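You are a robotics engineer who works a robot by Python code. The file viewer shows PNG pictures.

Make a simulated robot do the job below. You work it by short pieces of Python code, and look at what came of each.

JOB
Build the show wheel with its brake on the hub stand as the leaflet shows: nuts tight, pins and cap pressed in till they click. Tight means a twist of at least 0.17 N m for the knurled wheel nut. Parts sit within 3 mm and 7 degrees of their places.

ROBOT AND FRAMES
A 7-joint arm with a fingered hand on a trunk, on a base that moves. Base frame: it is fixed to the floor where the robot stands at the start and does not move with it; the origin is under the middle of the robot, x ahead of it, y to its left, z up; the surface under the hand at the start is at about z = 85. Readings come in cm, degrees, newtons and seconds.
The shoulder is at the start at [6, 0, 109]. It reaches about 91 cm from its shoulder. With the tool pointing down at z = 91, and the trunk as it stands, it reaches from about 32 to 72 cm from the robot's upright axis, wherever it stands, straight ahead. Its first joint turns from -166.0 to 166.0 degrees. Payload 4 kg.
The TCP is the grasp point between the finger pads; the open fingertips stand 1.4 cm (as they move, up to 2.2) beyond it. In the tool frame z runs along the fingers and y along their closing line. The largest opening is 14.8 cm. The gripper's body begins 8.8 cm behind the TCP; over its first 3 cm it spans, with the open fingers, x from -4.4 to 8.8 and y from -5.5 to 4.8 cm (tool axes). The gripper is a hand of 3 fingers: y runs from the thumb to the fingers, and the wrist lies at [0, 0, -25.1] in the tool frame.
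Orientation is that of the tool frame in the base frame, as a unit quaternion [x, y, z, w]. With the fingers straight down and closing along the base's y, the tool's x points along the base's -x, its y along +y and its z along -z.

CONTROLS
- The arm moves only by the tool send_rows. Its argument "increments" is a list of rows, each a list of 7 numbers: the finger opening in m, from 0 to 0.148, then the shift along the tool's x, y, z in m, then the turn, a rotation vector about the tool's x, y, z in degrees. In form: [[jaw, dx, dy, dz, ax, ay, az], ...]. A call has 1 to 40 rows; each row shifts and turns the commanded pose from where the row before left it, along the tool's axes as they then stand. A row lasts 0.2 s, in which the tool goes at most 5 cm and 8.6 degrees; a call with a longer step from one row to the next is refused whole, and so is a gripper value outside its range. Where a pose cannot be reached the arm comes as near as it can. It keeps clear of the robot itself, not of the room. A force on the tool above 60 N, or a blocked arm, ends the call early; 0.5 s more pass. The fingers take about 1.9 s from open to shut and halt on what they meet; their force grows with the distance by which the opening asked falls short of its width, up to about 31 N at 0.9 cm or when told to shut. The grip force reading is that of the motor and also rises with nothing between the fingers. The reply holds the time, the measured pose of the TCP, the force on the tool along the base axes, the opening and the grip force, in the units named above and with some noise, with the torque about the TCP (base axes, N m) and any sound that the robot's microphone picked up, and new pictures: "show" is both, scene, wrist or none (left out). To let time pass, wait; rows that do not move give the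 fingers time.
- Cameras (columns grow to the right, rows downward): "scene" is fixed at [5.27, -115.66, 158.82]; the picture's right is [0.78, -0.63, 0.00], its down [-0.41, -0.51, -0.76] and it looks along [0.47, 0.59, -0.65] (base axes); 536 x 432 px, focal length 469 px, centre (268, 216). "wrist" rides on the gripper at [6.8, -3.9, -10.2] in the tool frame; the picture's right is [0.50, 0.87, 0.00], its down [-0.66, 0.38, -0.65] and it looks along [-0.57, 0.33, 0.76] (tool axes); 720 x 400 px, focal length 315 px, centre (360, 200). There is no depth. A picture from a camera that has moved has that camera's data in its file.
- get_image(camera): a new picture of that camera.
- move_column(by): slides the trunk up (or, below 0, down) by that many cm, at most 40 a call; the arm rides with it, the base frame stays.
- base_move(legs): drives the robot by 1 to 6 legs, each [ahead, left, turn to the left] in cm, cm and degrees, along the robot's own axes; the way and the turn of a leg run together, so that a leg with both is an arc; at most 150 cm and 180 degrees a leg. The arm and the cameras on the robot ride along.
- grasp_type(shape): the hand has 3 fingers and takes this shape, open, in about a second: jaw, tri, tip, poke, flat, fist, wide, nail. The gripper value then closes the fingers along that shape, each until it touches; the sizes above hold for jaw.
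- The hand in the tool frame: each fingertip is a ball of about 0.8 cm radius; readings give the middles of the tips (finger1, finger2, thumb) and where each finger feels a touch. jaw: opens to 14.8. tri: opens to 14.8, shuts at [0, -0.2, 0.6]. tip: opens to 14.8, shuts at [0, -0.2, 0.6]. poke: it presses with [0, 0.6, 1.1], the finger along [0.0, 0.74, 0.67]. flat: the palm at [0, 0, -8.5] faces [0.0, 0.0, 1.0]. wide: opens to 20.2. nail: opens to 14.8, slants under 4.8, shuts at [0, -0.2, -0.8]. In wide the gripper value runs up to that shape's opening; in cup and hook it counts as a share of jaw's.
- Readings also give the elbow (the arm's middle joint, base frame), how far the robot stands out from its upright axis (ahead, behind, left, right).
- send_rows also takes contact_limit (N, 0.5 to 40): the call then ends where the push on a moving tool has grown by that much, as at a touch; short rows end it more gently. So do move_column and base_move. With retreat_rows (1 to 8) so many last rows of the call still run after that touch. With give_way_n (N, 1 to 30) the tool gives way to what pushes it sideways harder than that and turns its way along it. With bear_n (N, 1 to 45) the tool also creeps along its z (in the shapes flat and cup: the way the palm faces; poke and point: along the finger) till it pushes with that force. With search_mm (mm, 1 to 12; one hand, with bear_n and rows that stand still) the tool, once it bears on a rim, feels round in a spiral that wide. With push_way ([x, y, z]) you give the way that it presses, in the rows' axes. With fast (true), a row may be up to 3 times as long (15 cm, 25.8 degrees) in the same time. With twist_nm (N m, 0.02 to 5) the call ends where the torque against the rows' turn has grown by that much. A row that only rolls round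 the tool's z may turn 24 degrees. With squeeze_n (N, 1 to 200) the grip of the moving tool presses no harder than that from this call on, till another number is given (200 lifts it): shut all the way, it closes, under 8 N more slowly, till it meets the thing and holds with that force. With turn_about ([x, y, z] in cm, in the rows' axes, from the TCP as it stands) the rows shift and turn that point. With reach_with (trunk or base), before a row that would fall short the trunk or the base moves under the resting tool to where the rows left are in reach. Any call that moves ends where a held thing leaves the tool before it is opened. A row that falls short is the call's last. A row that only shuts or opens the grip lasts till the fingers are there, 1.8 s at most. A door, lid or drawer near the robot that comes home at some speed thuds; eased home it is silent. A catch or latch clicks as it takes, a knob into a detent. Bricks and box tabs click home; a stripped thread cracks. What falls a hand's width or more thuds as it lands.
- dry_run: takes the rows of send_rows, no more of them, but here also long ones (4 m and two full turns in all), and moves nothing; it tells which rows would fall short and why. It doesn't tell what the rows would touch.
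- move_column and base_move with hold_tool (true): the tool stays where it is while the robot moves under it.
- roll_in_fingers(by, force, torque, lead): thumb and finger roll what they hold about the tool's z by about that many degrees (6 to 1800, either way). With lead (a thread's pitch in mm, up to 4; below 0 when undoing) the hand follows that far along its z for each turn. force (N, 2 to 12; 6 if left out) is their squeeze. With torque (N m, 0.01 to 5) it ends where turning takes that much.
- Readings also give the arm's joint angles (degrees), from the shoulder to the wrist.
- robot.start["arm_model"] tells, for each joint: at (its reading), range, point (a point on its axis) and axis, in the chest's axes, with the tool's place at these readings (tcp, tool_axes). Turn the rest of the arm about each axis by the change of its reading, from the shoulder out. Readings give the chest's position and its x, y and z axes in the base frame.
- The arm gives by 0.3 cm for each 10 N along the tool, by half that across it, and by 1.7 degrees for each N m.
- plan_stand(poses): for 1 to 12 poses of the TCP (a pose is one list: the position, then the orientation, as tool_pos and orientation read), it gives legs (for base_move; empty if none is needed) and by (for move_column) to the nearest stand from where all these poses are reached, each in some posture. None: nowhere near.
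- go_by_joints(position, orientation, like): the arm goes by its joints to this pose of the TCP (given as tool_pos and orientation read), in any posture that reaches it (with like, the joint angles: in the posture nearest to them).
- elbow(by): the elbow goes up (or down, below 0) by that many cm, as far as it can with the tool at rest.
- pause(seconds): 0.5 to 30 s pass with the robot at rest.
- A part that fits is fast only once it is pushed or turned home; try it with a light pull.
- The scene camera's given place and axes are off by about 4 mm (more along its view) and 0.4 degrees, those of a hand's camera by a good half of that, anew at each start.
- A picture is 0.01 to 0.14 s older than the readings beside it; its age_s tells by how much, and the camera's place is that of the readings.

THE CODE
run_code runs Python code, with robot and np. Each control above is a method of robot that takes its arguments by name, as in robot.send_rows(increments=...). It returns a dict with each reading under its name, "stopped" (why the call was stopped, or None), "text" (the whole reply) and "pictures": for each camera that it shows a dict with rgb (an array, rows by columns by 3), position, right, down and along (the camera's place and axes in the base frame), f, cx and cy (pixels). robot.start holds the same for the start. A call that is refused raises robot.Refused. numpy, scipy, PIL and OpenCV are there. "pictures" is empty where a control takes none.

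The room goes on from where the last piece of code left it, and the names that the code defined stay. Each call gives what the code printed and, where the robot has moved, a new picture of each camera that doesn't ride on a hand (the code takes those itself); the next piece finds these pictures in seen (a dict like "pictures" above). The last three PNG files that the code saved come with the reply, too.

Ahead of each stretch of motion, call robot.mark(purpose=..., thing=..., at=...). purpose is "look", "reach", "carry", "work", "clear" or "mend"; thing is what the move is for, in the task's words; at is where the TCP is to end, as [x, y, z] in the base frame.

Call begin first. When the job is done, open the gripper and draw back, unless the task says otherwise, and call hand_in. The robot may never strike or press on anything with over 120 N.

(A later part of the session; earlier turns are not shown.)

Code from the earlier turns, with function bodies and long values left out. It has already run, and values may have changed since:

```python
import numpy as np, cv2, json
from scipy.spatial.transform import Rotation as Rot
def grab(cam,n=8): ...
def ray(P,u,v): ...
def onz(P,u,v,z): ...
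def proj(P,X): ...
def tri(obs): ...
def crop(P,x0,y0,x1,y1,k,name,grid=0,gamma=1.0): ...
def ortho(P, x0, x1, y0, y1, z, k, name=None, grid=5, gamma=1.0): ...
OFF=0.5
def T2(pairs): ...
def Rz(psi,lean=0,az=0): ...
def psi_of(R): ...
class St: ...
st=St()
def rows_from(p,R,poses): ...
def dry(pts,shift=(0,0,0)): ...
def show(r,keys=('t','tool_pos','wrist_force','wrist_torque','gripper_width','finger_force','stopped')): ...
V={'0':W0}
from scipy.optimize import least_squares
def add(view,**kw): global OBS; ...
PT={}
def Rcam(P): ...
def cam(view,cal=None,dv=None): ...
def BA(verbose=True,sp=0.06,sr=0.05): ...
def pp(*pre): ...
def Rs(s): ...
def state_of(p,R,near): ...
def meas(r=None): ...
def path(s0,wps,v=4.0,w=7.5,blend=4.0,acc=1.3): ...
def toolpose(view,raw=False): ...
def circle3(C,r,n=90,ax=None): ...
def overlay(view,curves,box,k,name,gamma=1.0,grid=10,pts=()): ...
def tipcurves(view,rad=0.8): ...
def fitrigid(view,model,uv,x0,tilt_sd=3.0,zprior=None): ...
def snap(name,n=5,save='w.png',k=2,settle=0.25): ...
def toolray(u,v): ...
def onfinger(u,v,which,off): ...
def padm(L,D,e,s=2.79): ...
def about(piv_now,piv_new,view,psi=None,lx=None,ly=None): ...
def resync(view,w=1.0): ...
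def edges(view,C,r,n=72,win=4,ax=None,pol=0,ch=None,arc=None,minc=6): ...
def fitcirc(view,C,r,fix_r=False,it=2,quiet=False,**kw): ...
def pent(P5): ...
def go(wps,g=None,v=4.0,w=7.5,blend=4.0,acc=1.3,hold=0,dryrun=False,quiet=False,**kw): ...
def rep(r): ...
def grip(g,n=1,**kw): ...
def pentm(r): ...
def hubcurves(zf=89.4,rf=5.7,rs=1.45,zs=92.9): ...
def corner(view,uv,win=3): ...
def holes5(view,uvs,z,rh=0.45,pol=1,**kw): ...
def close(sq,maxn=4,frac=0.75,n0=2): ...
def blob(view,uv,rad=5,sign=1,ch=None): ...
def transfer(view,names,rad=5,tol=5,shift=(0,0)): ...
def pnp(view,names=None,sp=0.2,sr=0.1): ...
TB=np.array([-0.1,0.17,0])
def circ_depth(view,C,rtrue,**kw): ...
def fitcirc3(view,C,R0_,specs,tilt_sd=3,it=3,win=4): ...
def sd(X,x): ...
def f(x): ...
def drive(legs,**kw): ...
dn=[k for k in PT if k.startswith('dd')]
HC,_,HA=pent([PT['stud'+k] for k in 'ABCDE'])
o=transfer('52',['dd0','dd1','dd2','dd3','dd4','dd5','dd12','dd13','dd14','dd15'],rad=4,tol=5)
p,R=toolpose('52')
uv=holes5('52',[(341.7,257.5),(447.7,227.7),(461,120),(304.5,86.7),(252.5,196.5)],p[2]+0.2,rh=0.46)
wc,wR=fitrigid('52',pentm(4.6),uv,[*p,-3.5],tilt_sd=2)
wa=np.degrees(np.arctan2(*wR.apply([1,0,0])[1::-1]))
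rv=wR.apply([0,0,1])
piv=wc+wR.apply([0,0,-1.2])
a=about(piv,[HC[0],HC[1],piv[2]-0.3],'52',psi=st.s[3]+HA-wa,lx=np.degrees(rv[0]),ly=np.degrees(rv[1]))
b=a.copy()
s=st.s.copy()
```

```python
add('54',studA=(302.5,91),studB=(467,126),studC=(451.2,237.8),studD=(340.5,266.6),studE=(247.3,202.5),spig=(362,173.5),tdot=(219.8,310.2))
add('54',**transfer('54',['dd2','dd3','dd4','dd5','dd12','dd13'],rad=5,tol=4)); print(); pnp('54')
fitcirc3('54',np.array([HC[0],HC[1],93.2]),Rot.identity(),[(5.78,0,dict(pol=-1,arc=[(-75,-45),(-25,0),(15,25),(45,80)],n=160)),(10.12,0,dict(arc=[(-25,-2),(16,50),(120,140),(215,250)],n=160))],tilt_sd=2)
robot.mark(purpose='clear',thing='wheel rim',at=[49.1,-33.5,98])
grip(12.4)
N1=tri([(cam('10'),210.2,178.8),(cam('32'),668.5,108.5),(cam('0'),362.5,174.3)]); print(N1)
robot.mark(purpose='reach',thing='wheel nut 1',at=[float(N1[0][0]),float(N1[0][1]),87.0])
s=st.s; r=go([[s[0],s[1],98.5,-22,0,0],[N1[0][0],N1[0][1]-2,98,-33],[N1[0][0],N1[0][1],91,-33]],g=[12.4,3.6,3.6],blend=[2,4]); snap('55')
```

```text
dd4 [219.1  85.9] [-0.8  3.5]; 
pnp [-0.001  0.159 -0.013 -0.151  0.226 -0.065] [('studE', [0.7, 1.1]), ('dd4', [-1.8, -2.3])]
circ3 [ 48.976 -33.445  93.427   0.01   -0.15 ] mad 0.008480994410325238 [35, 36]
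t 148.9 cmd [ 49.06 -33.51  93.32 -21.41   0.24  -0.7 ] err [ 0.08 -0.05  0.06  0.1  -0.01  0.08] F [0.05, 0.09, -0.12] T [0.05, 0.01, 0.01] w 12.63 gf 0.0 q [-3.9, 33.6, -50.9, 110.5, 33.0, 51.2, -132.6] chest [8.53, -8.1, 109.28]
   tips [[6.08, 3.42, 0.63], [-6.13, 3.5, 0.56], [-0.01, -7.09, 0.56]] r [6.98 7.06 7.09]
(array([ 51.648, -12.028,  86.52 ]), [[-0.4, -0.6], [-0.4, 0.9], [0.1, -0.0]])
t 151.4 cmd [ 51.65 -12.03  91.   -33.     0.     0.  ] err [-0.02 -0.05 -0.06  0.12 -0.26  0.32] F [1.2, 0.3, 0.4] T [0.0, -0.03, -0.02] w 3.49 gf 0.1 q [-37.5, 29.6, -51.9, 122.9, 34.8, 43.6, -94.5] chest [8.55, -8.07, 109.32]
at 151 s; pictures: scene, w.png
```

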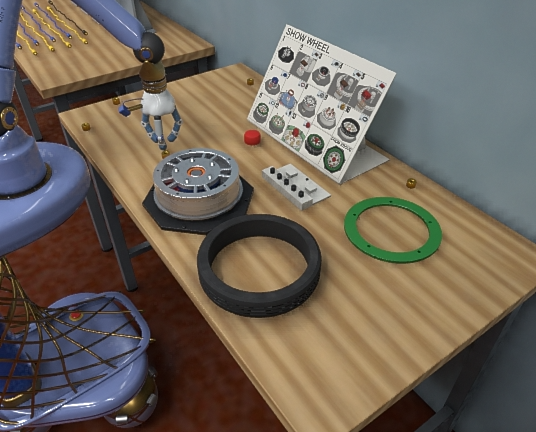

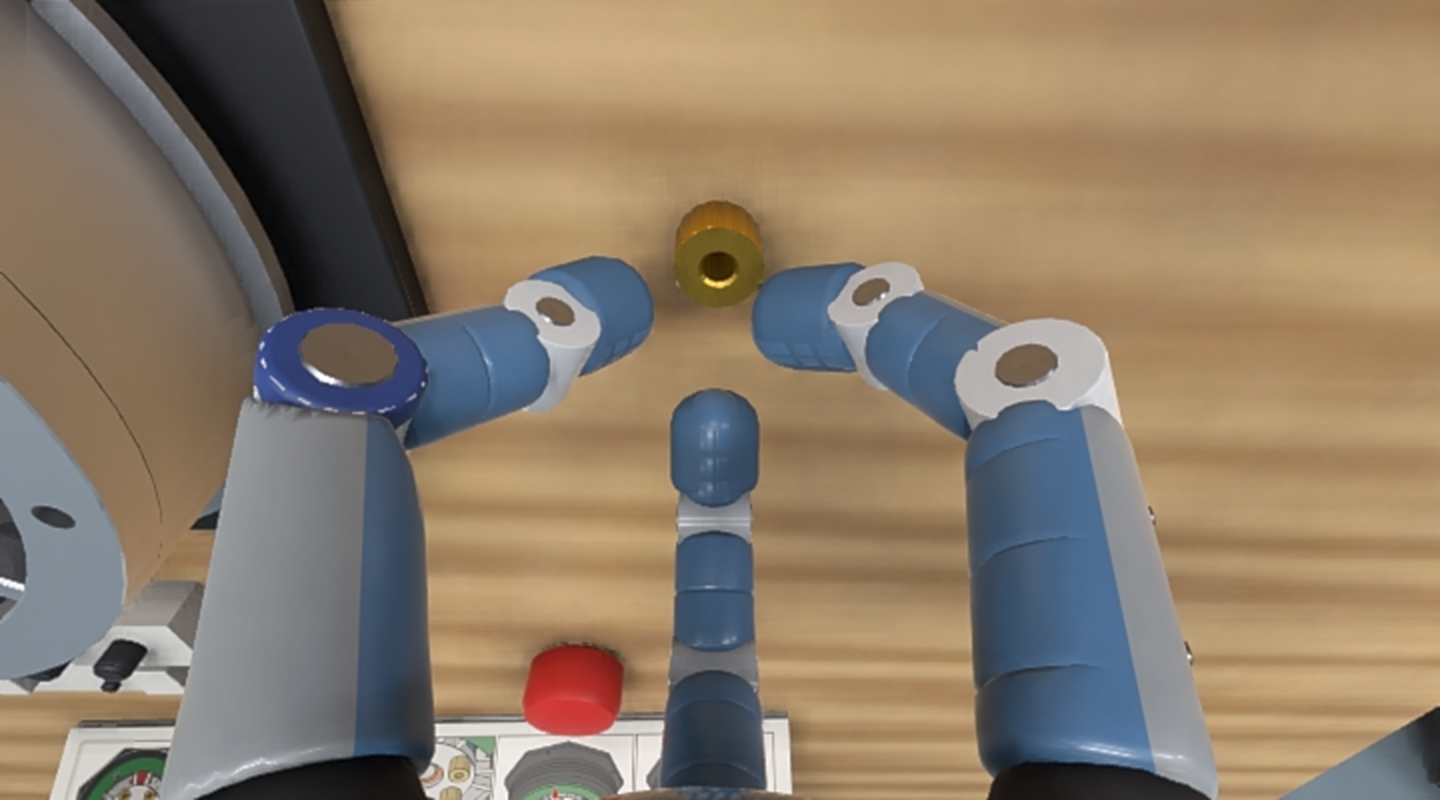

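```python
print(st.s,st.g)
crop(V['55'],310,90,410,190,8,'c.png')
```

```text
[ 51.648 -12.028  91.    -33.      0.      0.   ] 3.6
at 151 s; pictures: c.png
```

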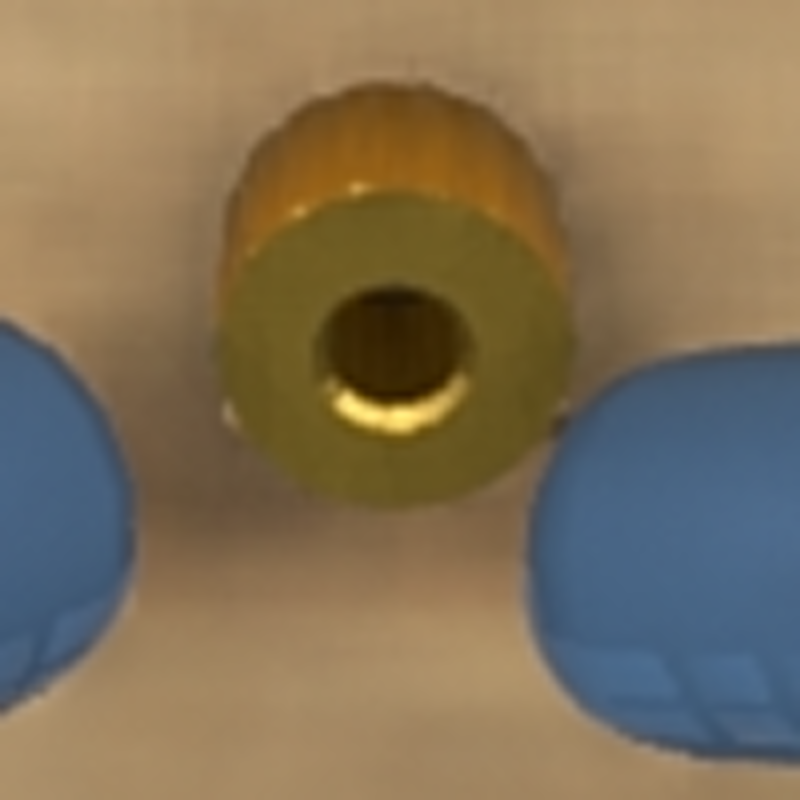

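```python
P=cam('55'); p,R=toolpose('55'); print(p,psi_of(R),P['position'])
def px(x,y,x0=310,y0=90,k=8): return x0+x/k,y0+y/k
top=[px(219,350),px(395,189),px(574,350),px(395,511),px(268,235),px(522,235),px(270,462),px(520,462)]
bot=[px(395,82),px(300,112),px(490,112),px(250,160),px(540,160)]
for z in (86.6,86.8,87,87.2,87.4):
    X=np.array([onz(P,u,v,z)[:2] for u,v in top]); s=least_squares(lambda x:np.linalg.norm(X-x[:2],axis=1)-x[2],[51.6,-12,1.1])
    Xb=np.array([onz(P,u,v,85.2)[:2] for u,v in bot])
    print(z,s.x,np.round(np.linalg.norm(Xb-s.x[:2],axis=1),2))
```

```text
[ 51.563 -12.211  90.913] -32.98838737266724 [ 43.589 -11.744 101.155]
86.6 [ 51.662 -12.075   1.156] [1.24 1.21 1.21 1.2  1.2 ]
86.8 [ 51.551 -12.071   1.14 ] [1.13 1.12 1.12 1.14 1.14]
87 [ 51.44  -12.066   1.124] [1.02 1.03 1.03 1.08 1.09]
87.2 [ 51.329 -12.062   1.108] [0.91 0.94 0.94 1.04 1.04]
87.4 [ 51.218 -12.057   1.093] [0.8  0.86 0.87 1.   1.01]
at 151 s; pictures: none, as the robot has not moved
```

```python
def tgt(view,C):
    p,R=toolpose(view); return st.s[:3]+(np.array(C)-R.apply(TB)-p)
T=tgt('55',[51.55,-12.07,86.8]); print(T)
robot.mark(purpose='reach',thing='wheel nut 1',at=[T[0],T[1],86.85])
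go([[T[0],T[1],86.85]],v=2.5,acc=1.0)
snap('56',save=None)
close(12)
snap('57'); crop(V['57'],260,110,460,290,5,'c.png')
```

```text
[ 51.459 -11.975  86.887]
t 152.7 cmd [ 51.46 -11.97  86.85 -33.     0.     0.  ] err [-0.14 -0.1  -0.04  0.12 -0.26  0.32] F [-0.7, -0.2, -0.2] T [0.02, 0.03, 0.03] w 3.47 gf 0.1 q [-33.0, 34.3, -46.4, 124.6, 41.8, 38.4, -100.4] chest [8.62, -8.11, 109.27]
t 154.1 cmd [ 51.46 -11.97  86.85 -33.     0.     0.  ] err [-0.14 -0.12 -0.19  0.12 -0.26  0.32] F [0.14, 0.11, 0.42] T [0.01, -0.03, 0.01] w 1.91 gf 8.5 q [-32.9, 34.4, -46.3, 124.6, 41.9, 38.3, -100.4] chest [8.62, -8.11, 109.26]
    {'touch': [[1.1, 0.53, 0.53], [-1.09, 0.5, 0.54], [0.06, -0.99, 0.49]]}
   tips [[1.54, 0.87, 0.45], [-1.46, 0.86, 0.66], [-0.03, -1.54, 0.53]] r [1.77 1.69 1.54]
t 154.6 cmd [ 51.46 -11.97  86.85 -33.     0.     0.  ] err [-0.14 -0.12 -0.18  0.12 -0.26  0.32] F [0.21, 0.01, -0.4] T [0.0, -0.01, 0.04] w 1.91 gf 8.8 q [-32.9, 34.4, -46.3, 124.6, 41.9, 38.3, -100.4] chest [8.62, -8.11, 109.27]
    {'touch': [[1.12, 0.59, 0.45], [-1.1, 0.44, 0.68], [-0.06, -1.01, 0.66]]}
   tips [[1.54, 0.87, 0.45], [-1.46, 0.86, 0.66], [0.04, -1.6, 0.64]] r [1.77 1.69 1.6 ]
t 155.1 cmd [ 51.46 -11.97  86.85 -33.     0.     0.  ] err [-0.14 -0.12 -0.18  0.12 -0.26  0.32] F [-0.15, -0.03, 0.32] T [-0.02, 0.0, -0.01] w 1.91 gf 8.1 q [-32.9, 34.4, -46.3, 124.6, 41.9, 38.3, -100.4] chest [8.62, -8.11, 109.27]
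    {'touch': [[1.2, 0.61, 0.51], [-1.19, 0.48, 0.62], [-0.04, -0.96, 0.56]]}
   tips [[1.54, 0.87, 0.45], [-1.46, 0.86, 0.66], [0.04, -1.6, 0.64]] r [1.77 1.69 1.6 ]
t 155.7 cmd [ 51.46 -11.97  86.85 -33.     0.     0.  ] err [-0.14 -0.12 -0.18  0.12 -0.26  0.32] F [0.16, 0.55, -0.45] T [-0.01, -0.02, 0.01] w 1.92 gf 8.6 q [-32.9, 34.4, -46.3, 124.6, 41.9, 38.3, -100.4] chest [8.62, -8.11, 109.27]
    {'touch': [[1.11, 0.6, 0.37], [-1.11, 0.48, 0.52], [-0.05, -0.99, 0.59]]}
   tips [[1.54, 0.87, 0.45], [-1.46, 0.86, 0.66], [0.04, -1.6, 0.64]] r [1.77 1.69 1.6 ]
t 156.2 cmd [ 51.46 -11.97  86.85 -33.     0.     0.  ] err [-0.14 -0.12 -0.18  0.12 -0.26  0.32] F [-0.15, 0.06, 0.18] T [0.02, 0.01, 0.02] w 1.92 gf 8.6 q [-32.9, 34.4, -46.3, 124.6, 41.9, 38.3, -100.4] chest [8.62, -8.11, 109.27]
    {'touch': [[1.04, 0.6, 0.46], [-1.12, 0.51, 0.63], [0.0, -0.98, 0.63]]}
   tips [[1.54, 0.87, 0.45], [-1.46, 0.86, 0.6], [0.04, -1.6, 0.64]] r [1.77 1.69 1.6 ]
at 156 s; pictures: scene, w.png, c.png
```

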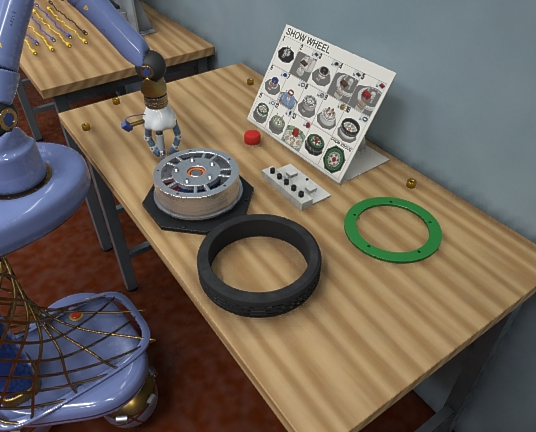

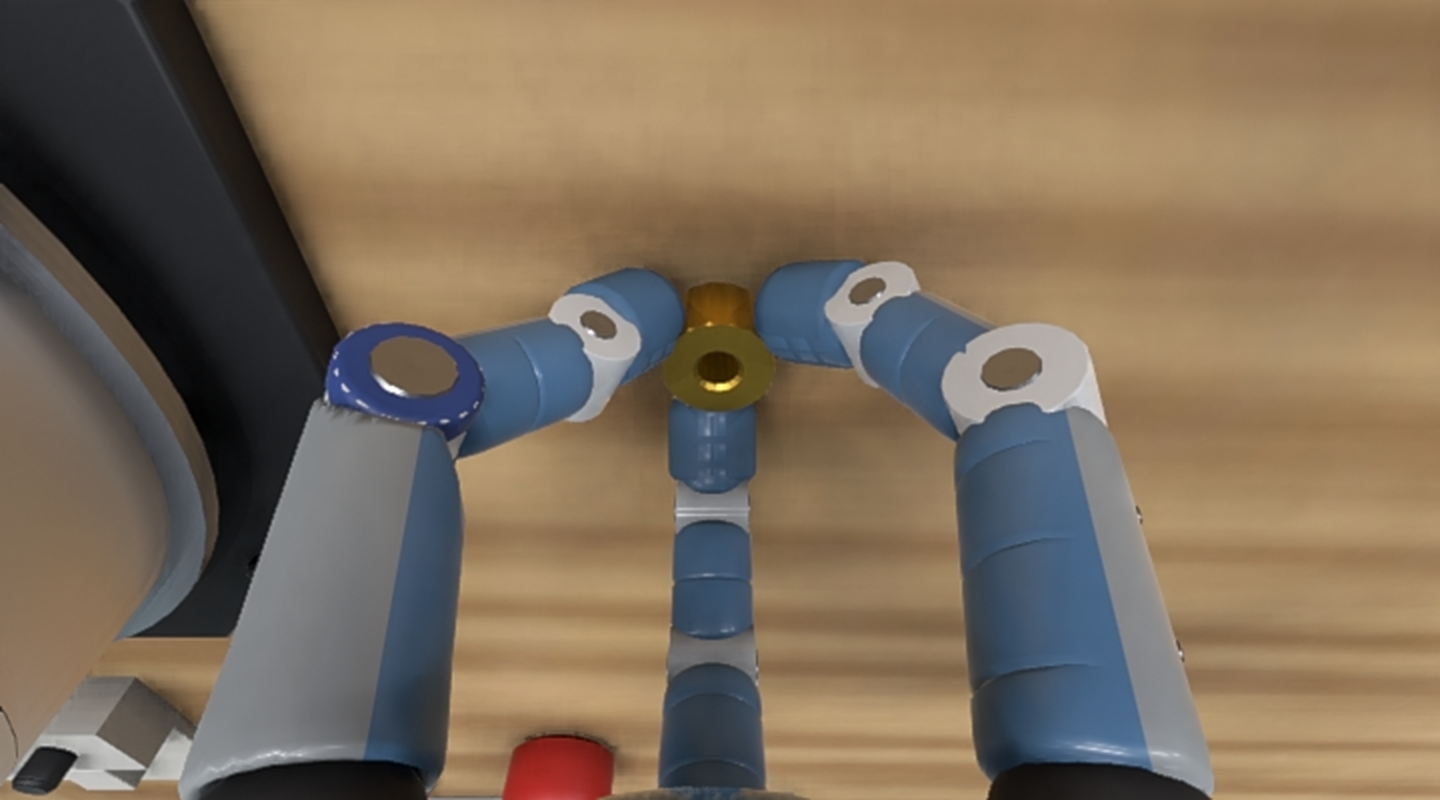

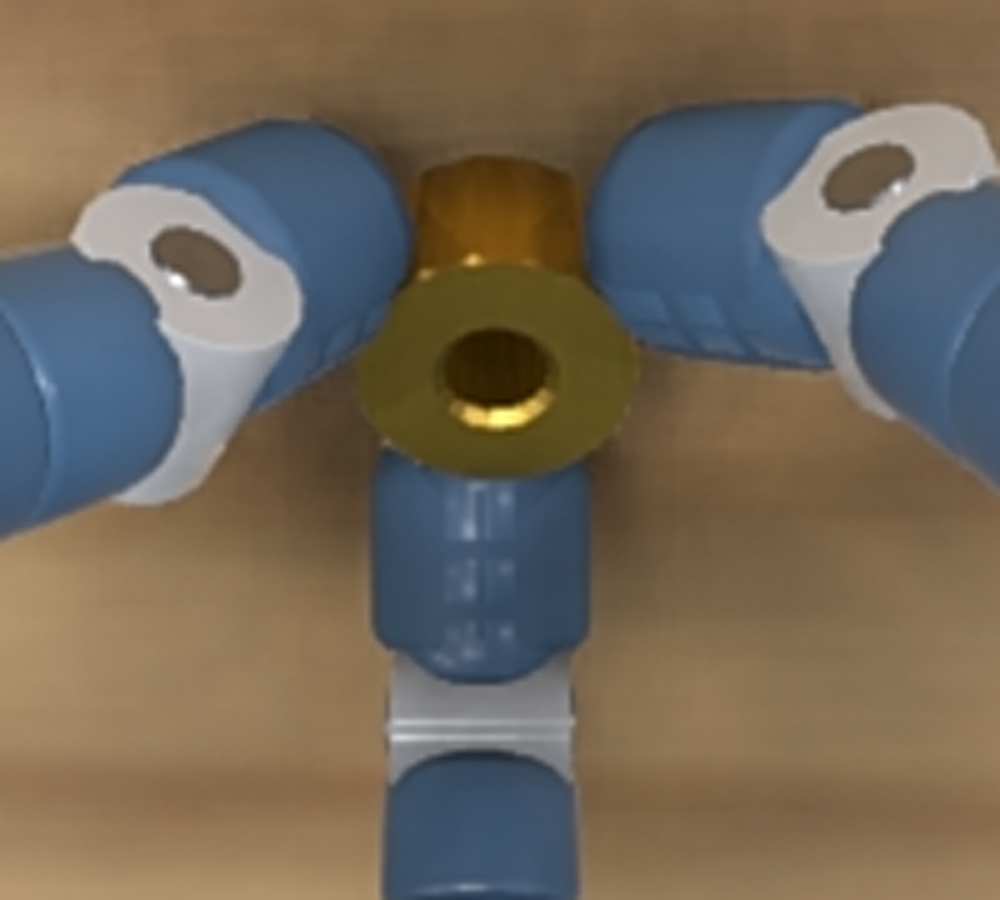

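```python
robot.mark(purpose='carry',thing='wheel nut 1',at=[50.6,-29.05,95.5])
go([[None,None,98.3],[50.6,-29.05,98.3,-30],[None,None,97.1]],v=4,blend=[5,1.2])
snap('58'); crop(V['58'],260,70,460,250,5,'c.png',grid=10)
```

```text
t 158.4 cmd [ 50.6  -29.05  97.1  -30.     0.     0.  ] err [-0.01 -0.02  0.05  0.09 -0.27  0.31] F [0.9, -0.4, -0.3] T [-0.04, -0.01, -0.02] w 1.89 gf 8.3 q [-14.7, 29.6, -56.5, 110.2, 29.7, 56.5, -115.8] chest [8.61, -8.11, 109.27]
    {'touch': [[1.2, 0.61, 0.42], [-1.1, 0.49, 0.62], [0.03, -1.1, 0.61]]}
at 158 s; pictures: scene, w.png, c.png
```

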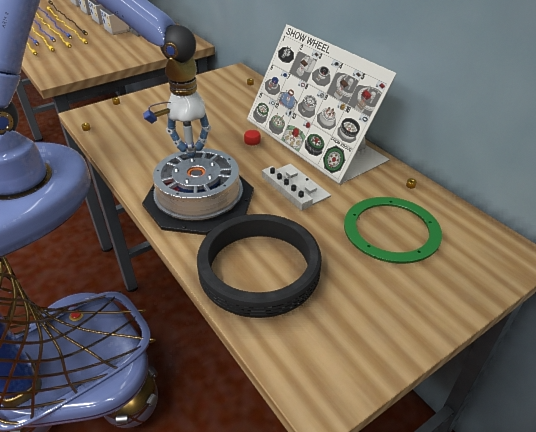

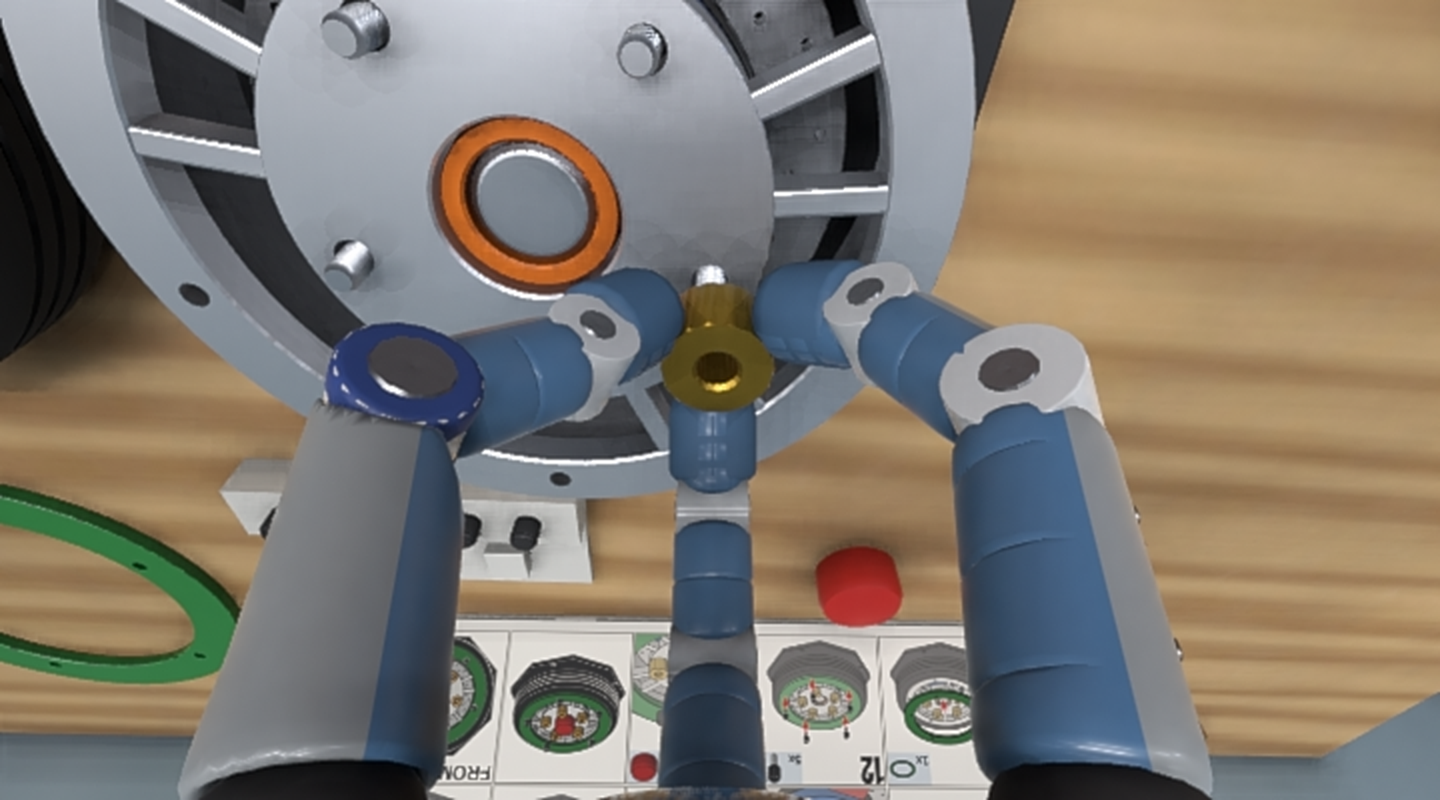

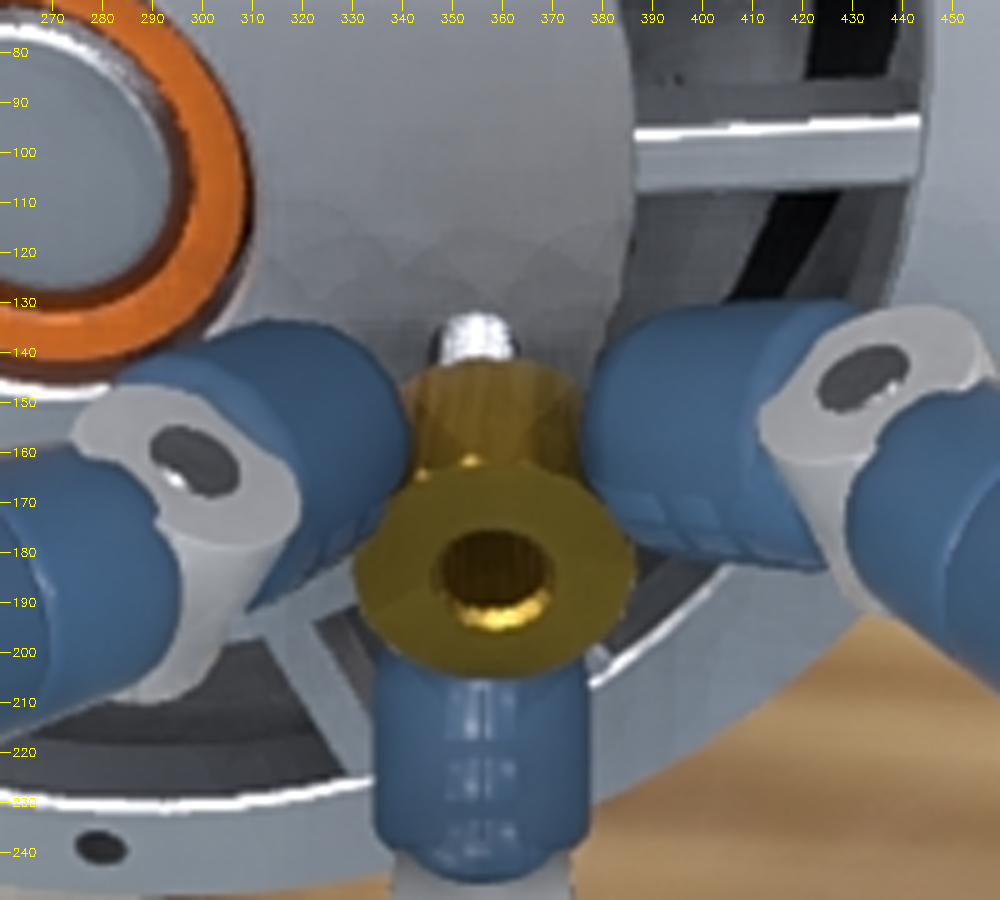

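```python
crop(V['58'],140,0,360,160,6,'c.png',grid=10)
P=cam('58'); p,R=toolpose('58')
C0=onz(P,358.7,183.7,97.05)
for r in (1.1,1.14,1.18):
    C=circ_depth('58',C0,r,win=3); print(r,C,R.inv().apply(C-p))
P7=cam('57'); p7,R7=toolpose('57'); C=circ_depth('57',onz(P7,359.5,184,86.8),1.14,win=3); print(C,R7.inv().apply(C-p7))
```

```text
1.1 [ 50.322 -29.076  97.618] [ 0.324 -0.081 -0.47 ]
1.14 [ 50.602 -29.075  97.264] [ 0.081  0.059 -0.116]
1.18 [ 50.885 -29.075  96.907] [-0.165  0.2    0.24 ]
[ 51.222 -12.06   86.7  ] [ 0.045  0.109 -0.048]
at 158 s; pictures: c.png
```

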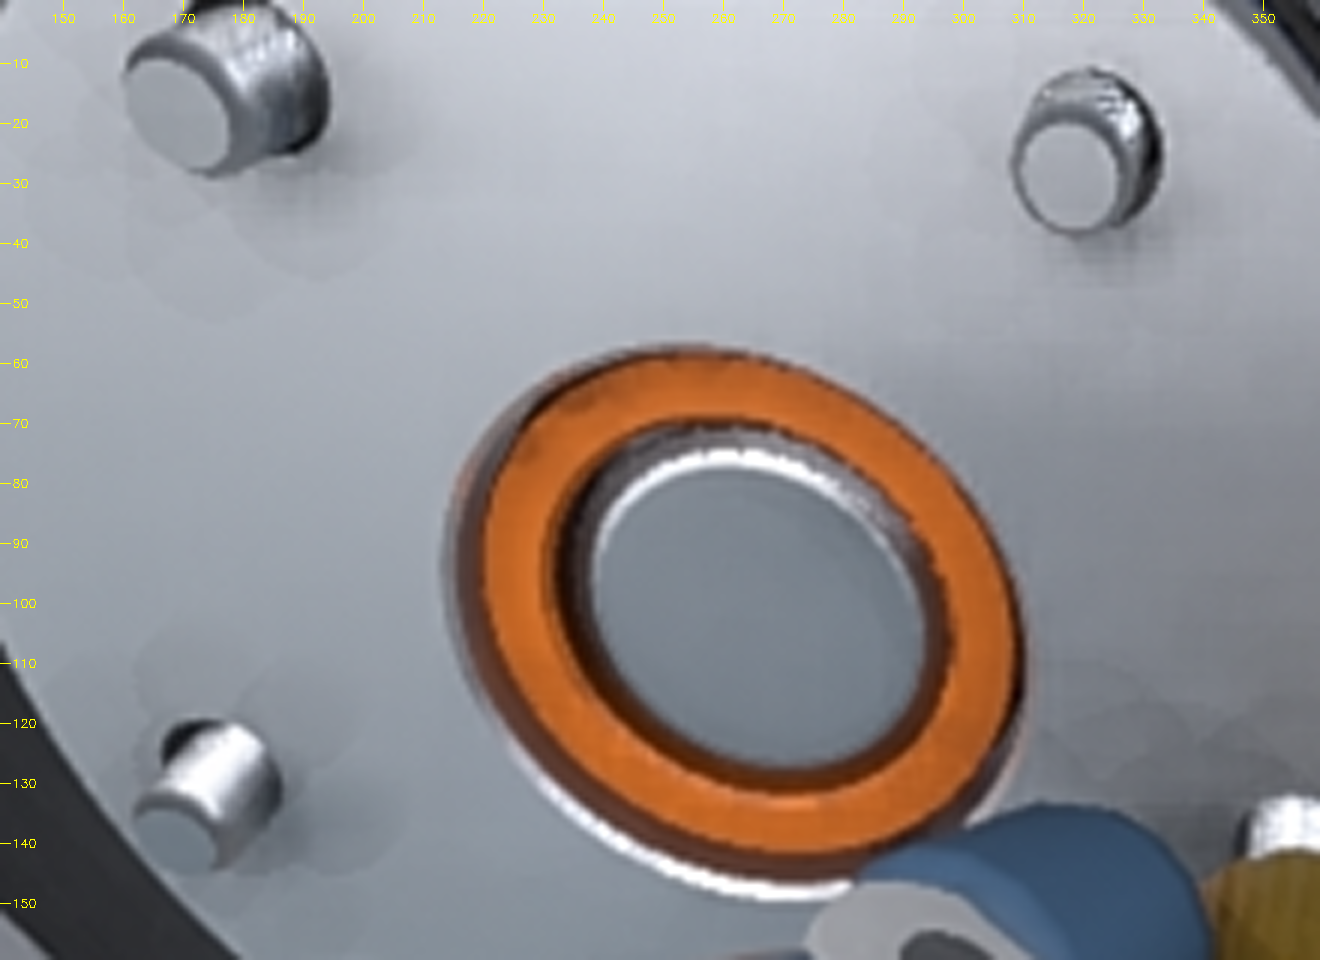

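```python
SM=pentm(4.6) # D,C,B,A,E
def studtop(view,uv,z=94.33):
    P=cam(view); C,r=fitcirc(view,onz(P,uv[0]+.5,uv[1]+.5,z),0.29,win=2,it=3,quiet=True,minc=3); return proj(P,C)-OFF,r
uv=[];
for q in [(317.7,29),(169,18.7),(168.7,138.7)]:
    a,r=studtop('58',q); print(q,a,r); uv.append(a)
Cs,rs=fitcirc('58',onz(P,266,102,92.85),1.3,win=3,it=3)
uvs=proj(P,Cs)-OFF
Cc,Rr=fitrigid('58',[SM[2],SM[3],SM[4],[0,0,-1.48]],[(317.7,29),(169,18.7),(168.7,138.7),uvs],[49,-33.4,94.33,-3.6],tilt_sd=0.3)
S5=Rr.apply(SM)+Cc; print(S5)
Cb,rb=fitcirc('58',np.r_[Cc[:2],Cc[2]-1.0],5.78,win=4,it=3)
Cn=circ_depth('58',C0,1.165,win=3); print(Cn,S5[1]-Cn)
overlay('58',[circle3(S5[1],0.35),circle3(S5[1]-[0,0,1.0],0.35),circle3(Cn,1.165),circle3(Cn-[0,0,1.63],1.165)],(310,110,410,210),8,'c.png')
```

```text
(317.7, 29) [317.341  29.19 ] 0.30823991494257785
(169, 18.7) [168.997  18.699] 0.2999680029074035
(168.7, 138.7) [167.871 139.847] 0.33511443495019444
circ [ 49.037 -33.501  92.85 ] r 1.316 n 70 mad 0.007
fit [ 49.066 -33.528  94.273  -3.766   0.045   0.166] res px [-0.1  0.1  0.2 -0.4  0.1  0.4 -0.2 -0. ] sd [0.013 0.016 0.038 0.126 0.26  0.238]
[[ 53.656 -33.83   94.26 ]
 [ 50.771 -29.256  94.272]
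 [ 45.53  -30.586  94.286]
 [ 45.175 -35.982  94.282]
 [ 50.197 -37.987  94.266]]
circ [ 49.098 -33.532  93.273] r 5.808 n 36 mad 0.010
[ 50.78  -29.076  97.04 ] [-0.008 -0.18  -2.768]
at 158 s; pictures: c.png
```

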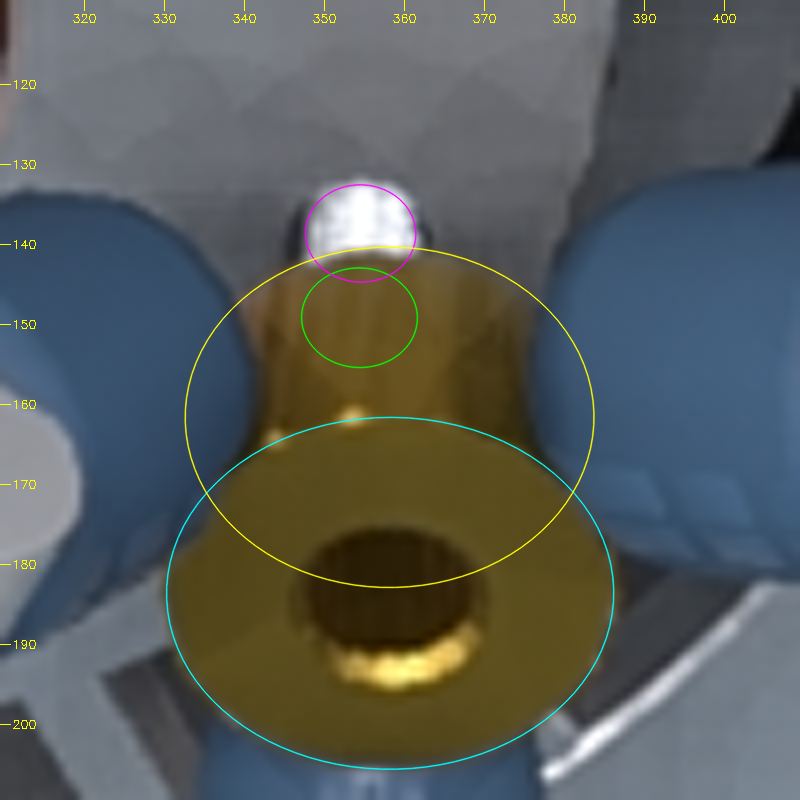

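```python
x,y=st.s[0]-0.01,st.s[1]-0.18
robot.mark(purpose='carry',thing='wheel nut 1',at=[x,y,95.5])
go([[x,y,96.4],[x,y,95.1]],v=0.35,acc=0.35,blend=0.3,contact_limit=3)
snap('59'); crop(V['59'],290,110,430,230,7,'c.png',grid=10)
```

```text
t 160.0 cmd [ 50.59 -29.23  95.77 -30.     0.     0.  ] err [ 0.06  0.06  0.03 -0.13 -0.08  0.14] F [1.3, 0.9, 0.1] T [0.04, -0.05, 0.0] w 1.88 gf 10.6 q [-13.1, 30.7, -54.9, 110.9, 30.9, 54.7, -116.8] chest [8.63, -8.1, 109.28]
   STOP stopped in row 6: the force on the tool changed by as much as was asked; the commanded pose now lies on the row's line, as far along as the tool got
    {'touch': [[1.08, 0.56, 0.48], [-1.18, 0.45, 0.61], [-0.02, -1.03, 0.56]]}
at 160 s; pictures: scene, w.png, c.png
```

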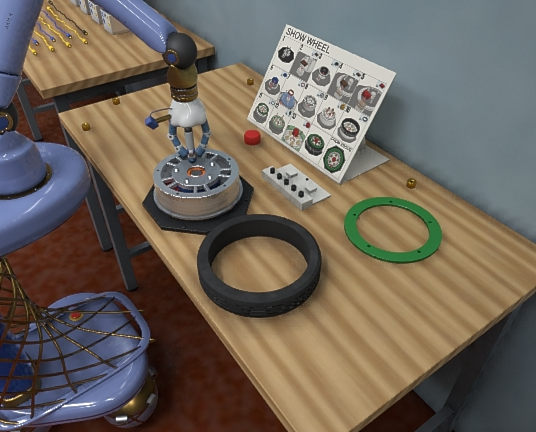

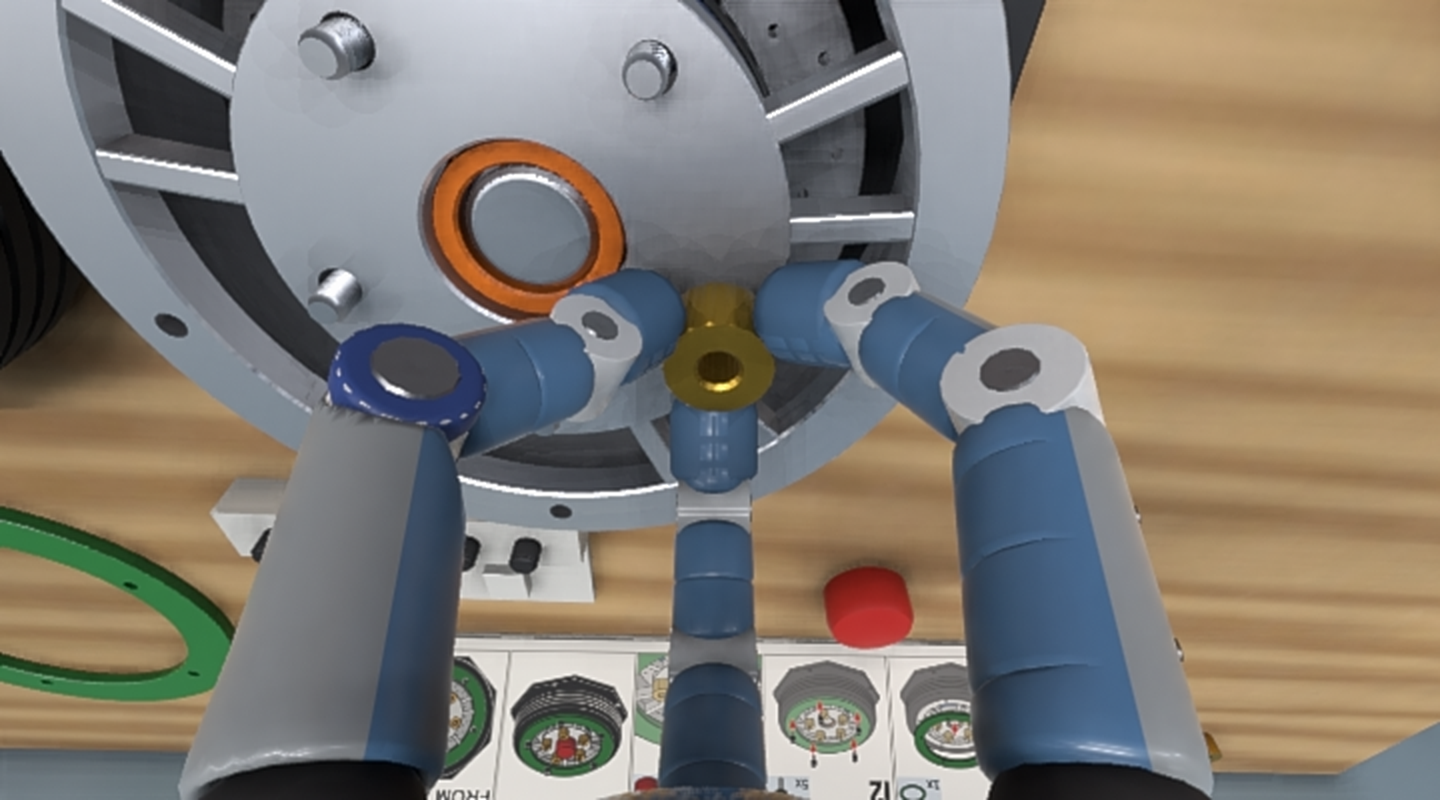

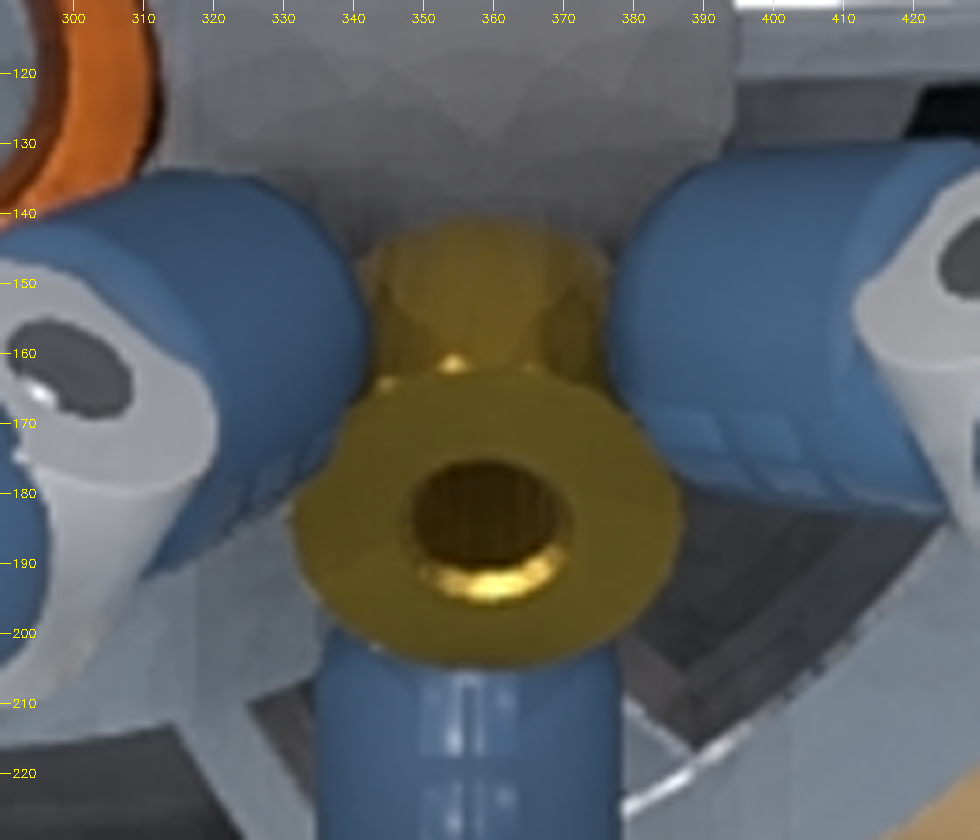

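```python
def hubfit(view,names='DCBAE',guess=None,z=94.3,quiet=False,spig=True):
    P=cam(view); G=(Rz(-3.7).apply(SM)+[49.05,-33.5,z]) if guess is None else guess
    M=[];U=[]
    for nme in names:
        i='DCBAE'.index(nme); C,r=fitcirc(view,G[i],0.3,win=3,it=3,quiet=True,minc=3); M.append(SM[i]); U.append(proj(P,C)-OFF)
        if not quiet: print(nme,C,round(r,3))
    if spig:
        C,r=fitcirc(view,G.mean(0)-[0,0,1.48],1.316,win=3,it=3,quiet=quiet); M.append([0,0,-1.48]); U.append(proj(P,C)-OFF)
    Cc,Rr=fitrigid(view,M,U,[49,-33.4,94.33,-3.6],tilt_sd=0.3); return Rr.apply(SM)+Cc
P=cam('59'); p,R=toolpose('59')
Cs,rs=fitcirc('59',onz(P,265,113,92.85),1.316,win=3,it=3)
Cc,Rr=fitrigid('59',[SM[2],SM[3],SM[4],[0,0,-1.48]],[studtop('59',(321.5,40))[0],studtop('59',(158,28))[0],studtop('59',(161,154))[0],proj(P,Cs)-OFF],[49,-33.4,94.33,-3.6],tilt_sd=0.3)
S5=Rr.apply(SM)+Cc; print(S5)
Cn=circ_depth('59',onz(P,359.7,184,95.7),1.165,win=3); print(Cn,S5[1]-Cn,R.inv().apply(Cn-p),p)
```

```text
circ [ 48.999 -33.516  92.85 ] r 1.315 n 72 mad 0.008
fit [ 49.027 -33.583  94.215  -3.931   0.418   0.358] res px [-0.3  0.4  0.6 -0.9  0.1  1.4 -0.6 -0.8] sd [0.012 0.015 0.033 0.119 0.251 0.226]
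[[ 53.616 -33.899  94.184]
 [ 50.745 -29.316  94.236]
 [ 45.499 -30.631  94.259]
 [ 45.128 -36.026  94.222]
 [ 50.145 -38.045  94.176]]
[ 50.746 -29.295  95.649] [-0.001 -0.022 -1.413] [-0.096  0.201  0.168] [ 50.562 -29.421  95.817]
at 160 s; pictures: none, as the robot has not moved
```

```python
robot.mark(purpose='work',thing='wheel nut 1',at=[st.s[0],st.s[1],95.0])
r=grip(0,n=5,bear_n=4)
print(r['text'])
snap('60'); crop(V['60'],290,110,430,230,7,'c.png',grid=10)
```

```text
t 161.5 cmd [ 50.69 -29.42  95.36 -30.     0.     0.  ] err [-0.09  0.29  0.12 -0.13  0.03  0.11] F [0.31, 0.73, 0.91] T [-0.01, -0.01, 0.01] w 1.95 gf 12.2 q [-12.9, 30.9, -54.5, 111.2, 31.2, 54.1, -117.0] chest [8.61, -8.1, 109.28]
    {'touch': [[1.05, 0.63, 0.47], [-1.0, 0.42, 0.64], [-0.02, -1.03, 0.48]]}
   tips [[1.51, 0.92, 0.51], [-1.46, 0.86, 0.6], [-0.01, -1.56, 0.52]] r [1.77 1.69 1.56]
t: 161.5
tool_pos: [50.6, -29.13, 95.48]
orientation: [0.26, 0.966, 0.001, 0.0]
wrist_force: [0.4, 0.8, 2.6]
mean force: [0.31, 0.73, 0.91]
wrist_torque: [-0.01, -0.01, 0.01]
gripper_width: 1.95
finger_force: 12.2
shape: tip
fingertips: [[1.51, 0.92, 0.51], [-1.46, 0.86, 0.6], [-0.01, -1.56, 0.52]]
touch: [[1.05, 0.63, 0.47], [-1.0, 0.42, 0.64], [-0.02, -1.03, 0.48]]
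joint angles: [-12.9, 30.9, -54.5, 111.2, 31.2, 54.1, -117.0]
elbow: [33.75, -6.85, 137.12]
joints allow a turn about the tool's z of: [320.0, -80.0]
trunk travel left (down, up): [-52.8, 6.2]
robot x, y, heading: [8.69, -8.56, -0.1]
stands out: [48.0, 33.0, 32.3, 32.0]
chest position: [8.61, -8.1, 109.28]
chest axes: [[1.0, -0.0025, 0.0], [0.0025, 1.0, -0.0001], [0.0, 0.0001, 1.0]]
at 162 s; pictures: scene, w.png, c.png
```

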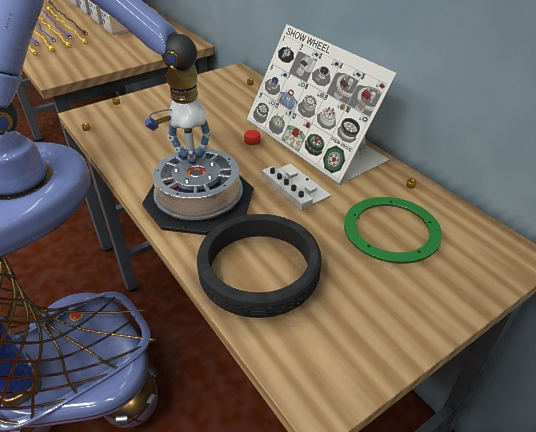

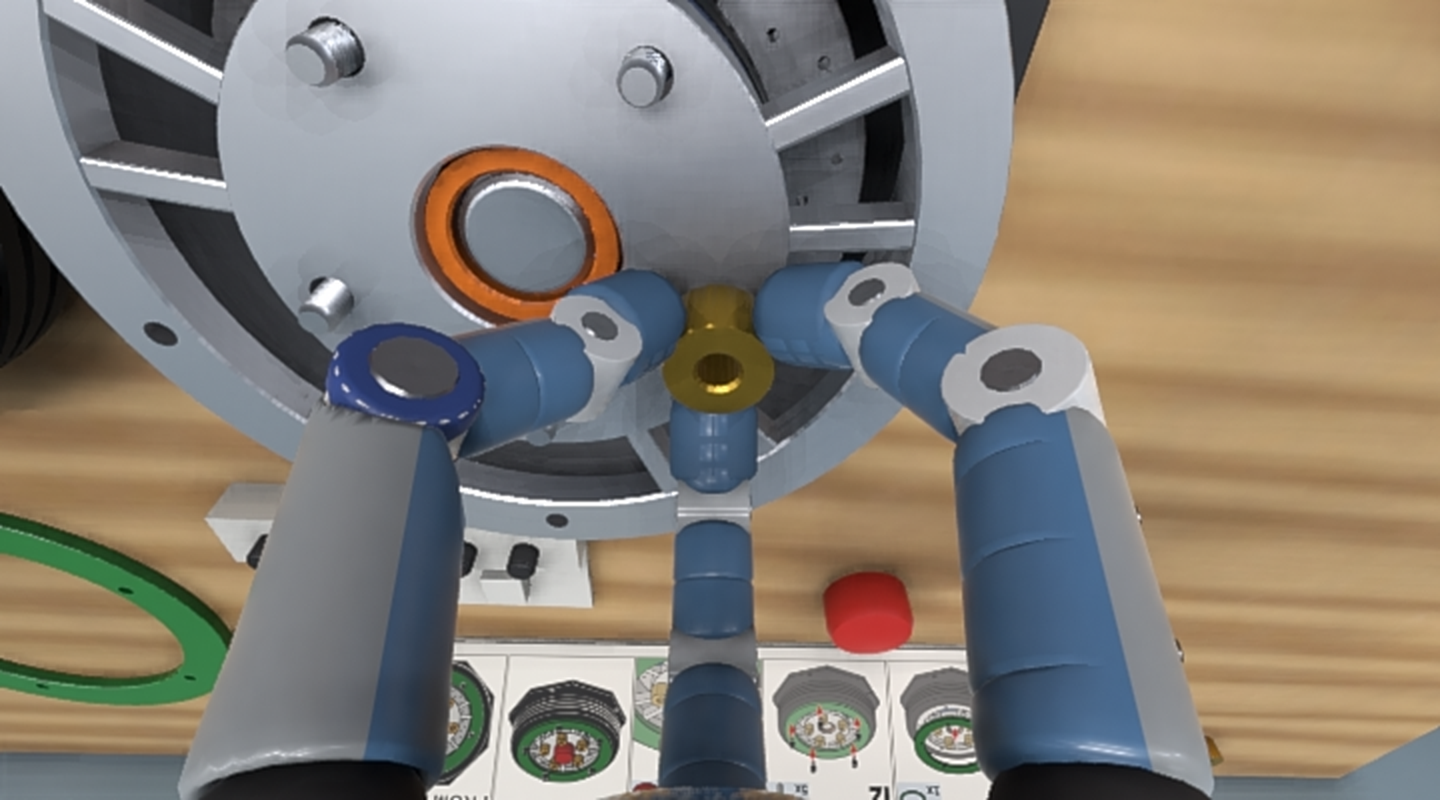

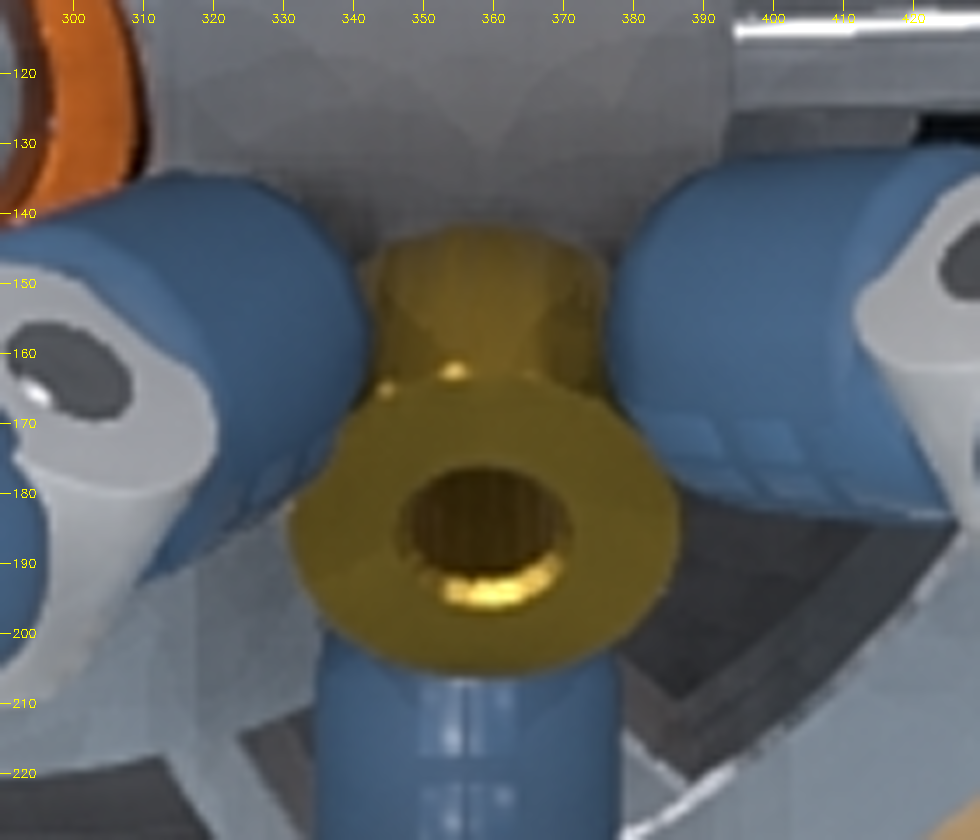

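```python
r=robot.roll_in_fingers(by=1260,force=8,torque=0.24,lead=1.25); st.last=r
print(r['text'])
snap('61'); crop(V['61'],290,110,430,230,7,'c.png',grid=10)
```

```text
t: 224.0
tool_pos: [50.69, -28.98, 94.82]
orientation: [-0.253, 0.968, -0.001, 0.006]
wrist_force: [0.5, -0.7, -1.3]
mean force: [-0.27, 0.16, 0.7]
wrist_torque: [0.0, 0.01, -0.02]
gripper_width: 2.77
finger_force: 0.0
shape: tip
fingertips: [[1.85, 0.98, 0.5], [-1.77, 1.07, 0.57], [0.03, -2.08, 0.57]]
joint angles: [-22.0, 41.5, -69.9, 112.2, 46.4, 60.3, 171.4]
elbow: [37.46, -2.75, 133.52]
trunk travel left (down, up): [-52.8, 6.2]
robot x, y, heading: [8.69, -8.57, -0.1]
stands out: [46.9, 33.0, 32.3, 32.0]
chest position: [8.71, -8.09, 109.38]
chest axes: [[1.0, -0.0024, 0.0], [0.0024, 1.0, -0.0001], [0.0, 0.0001, 1.0]]
fingers rolled: 1200.0
strokes: 7
at 224 s; pictures: scene, w.png, c.png
```

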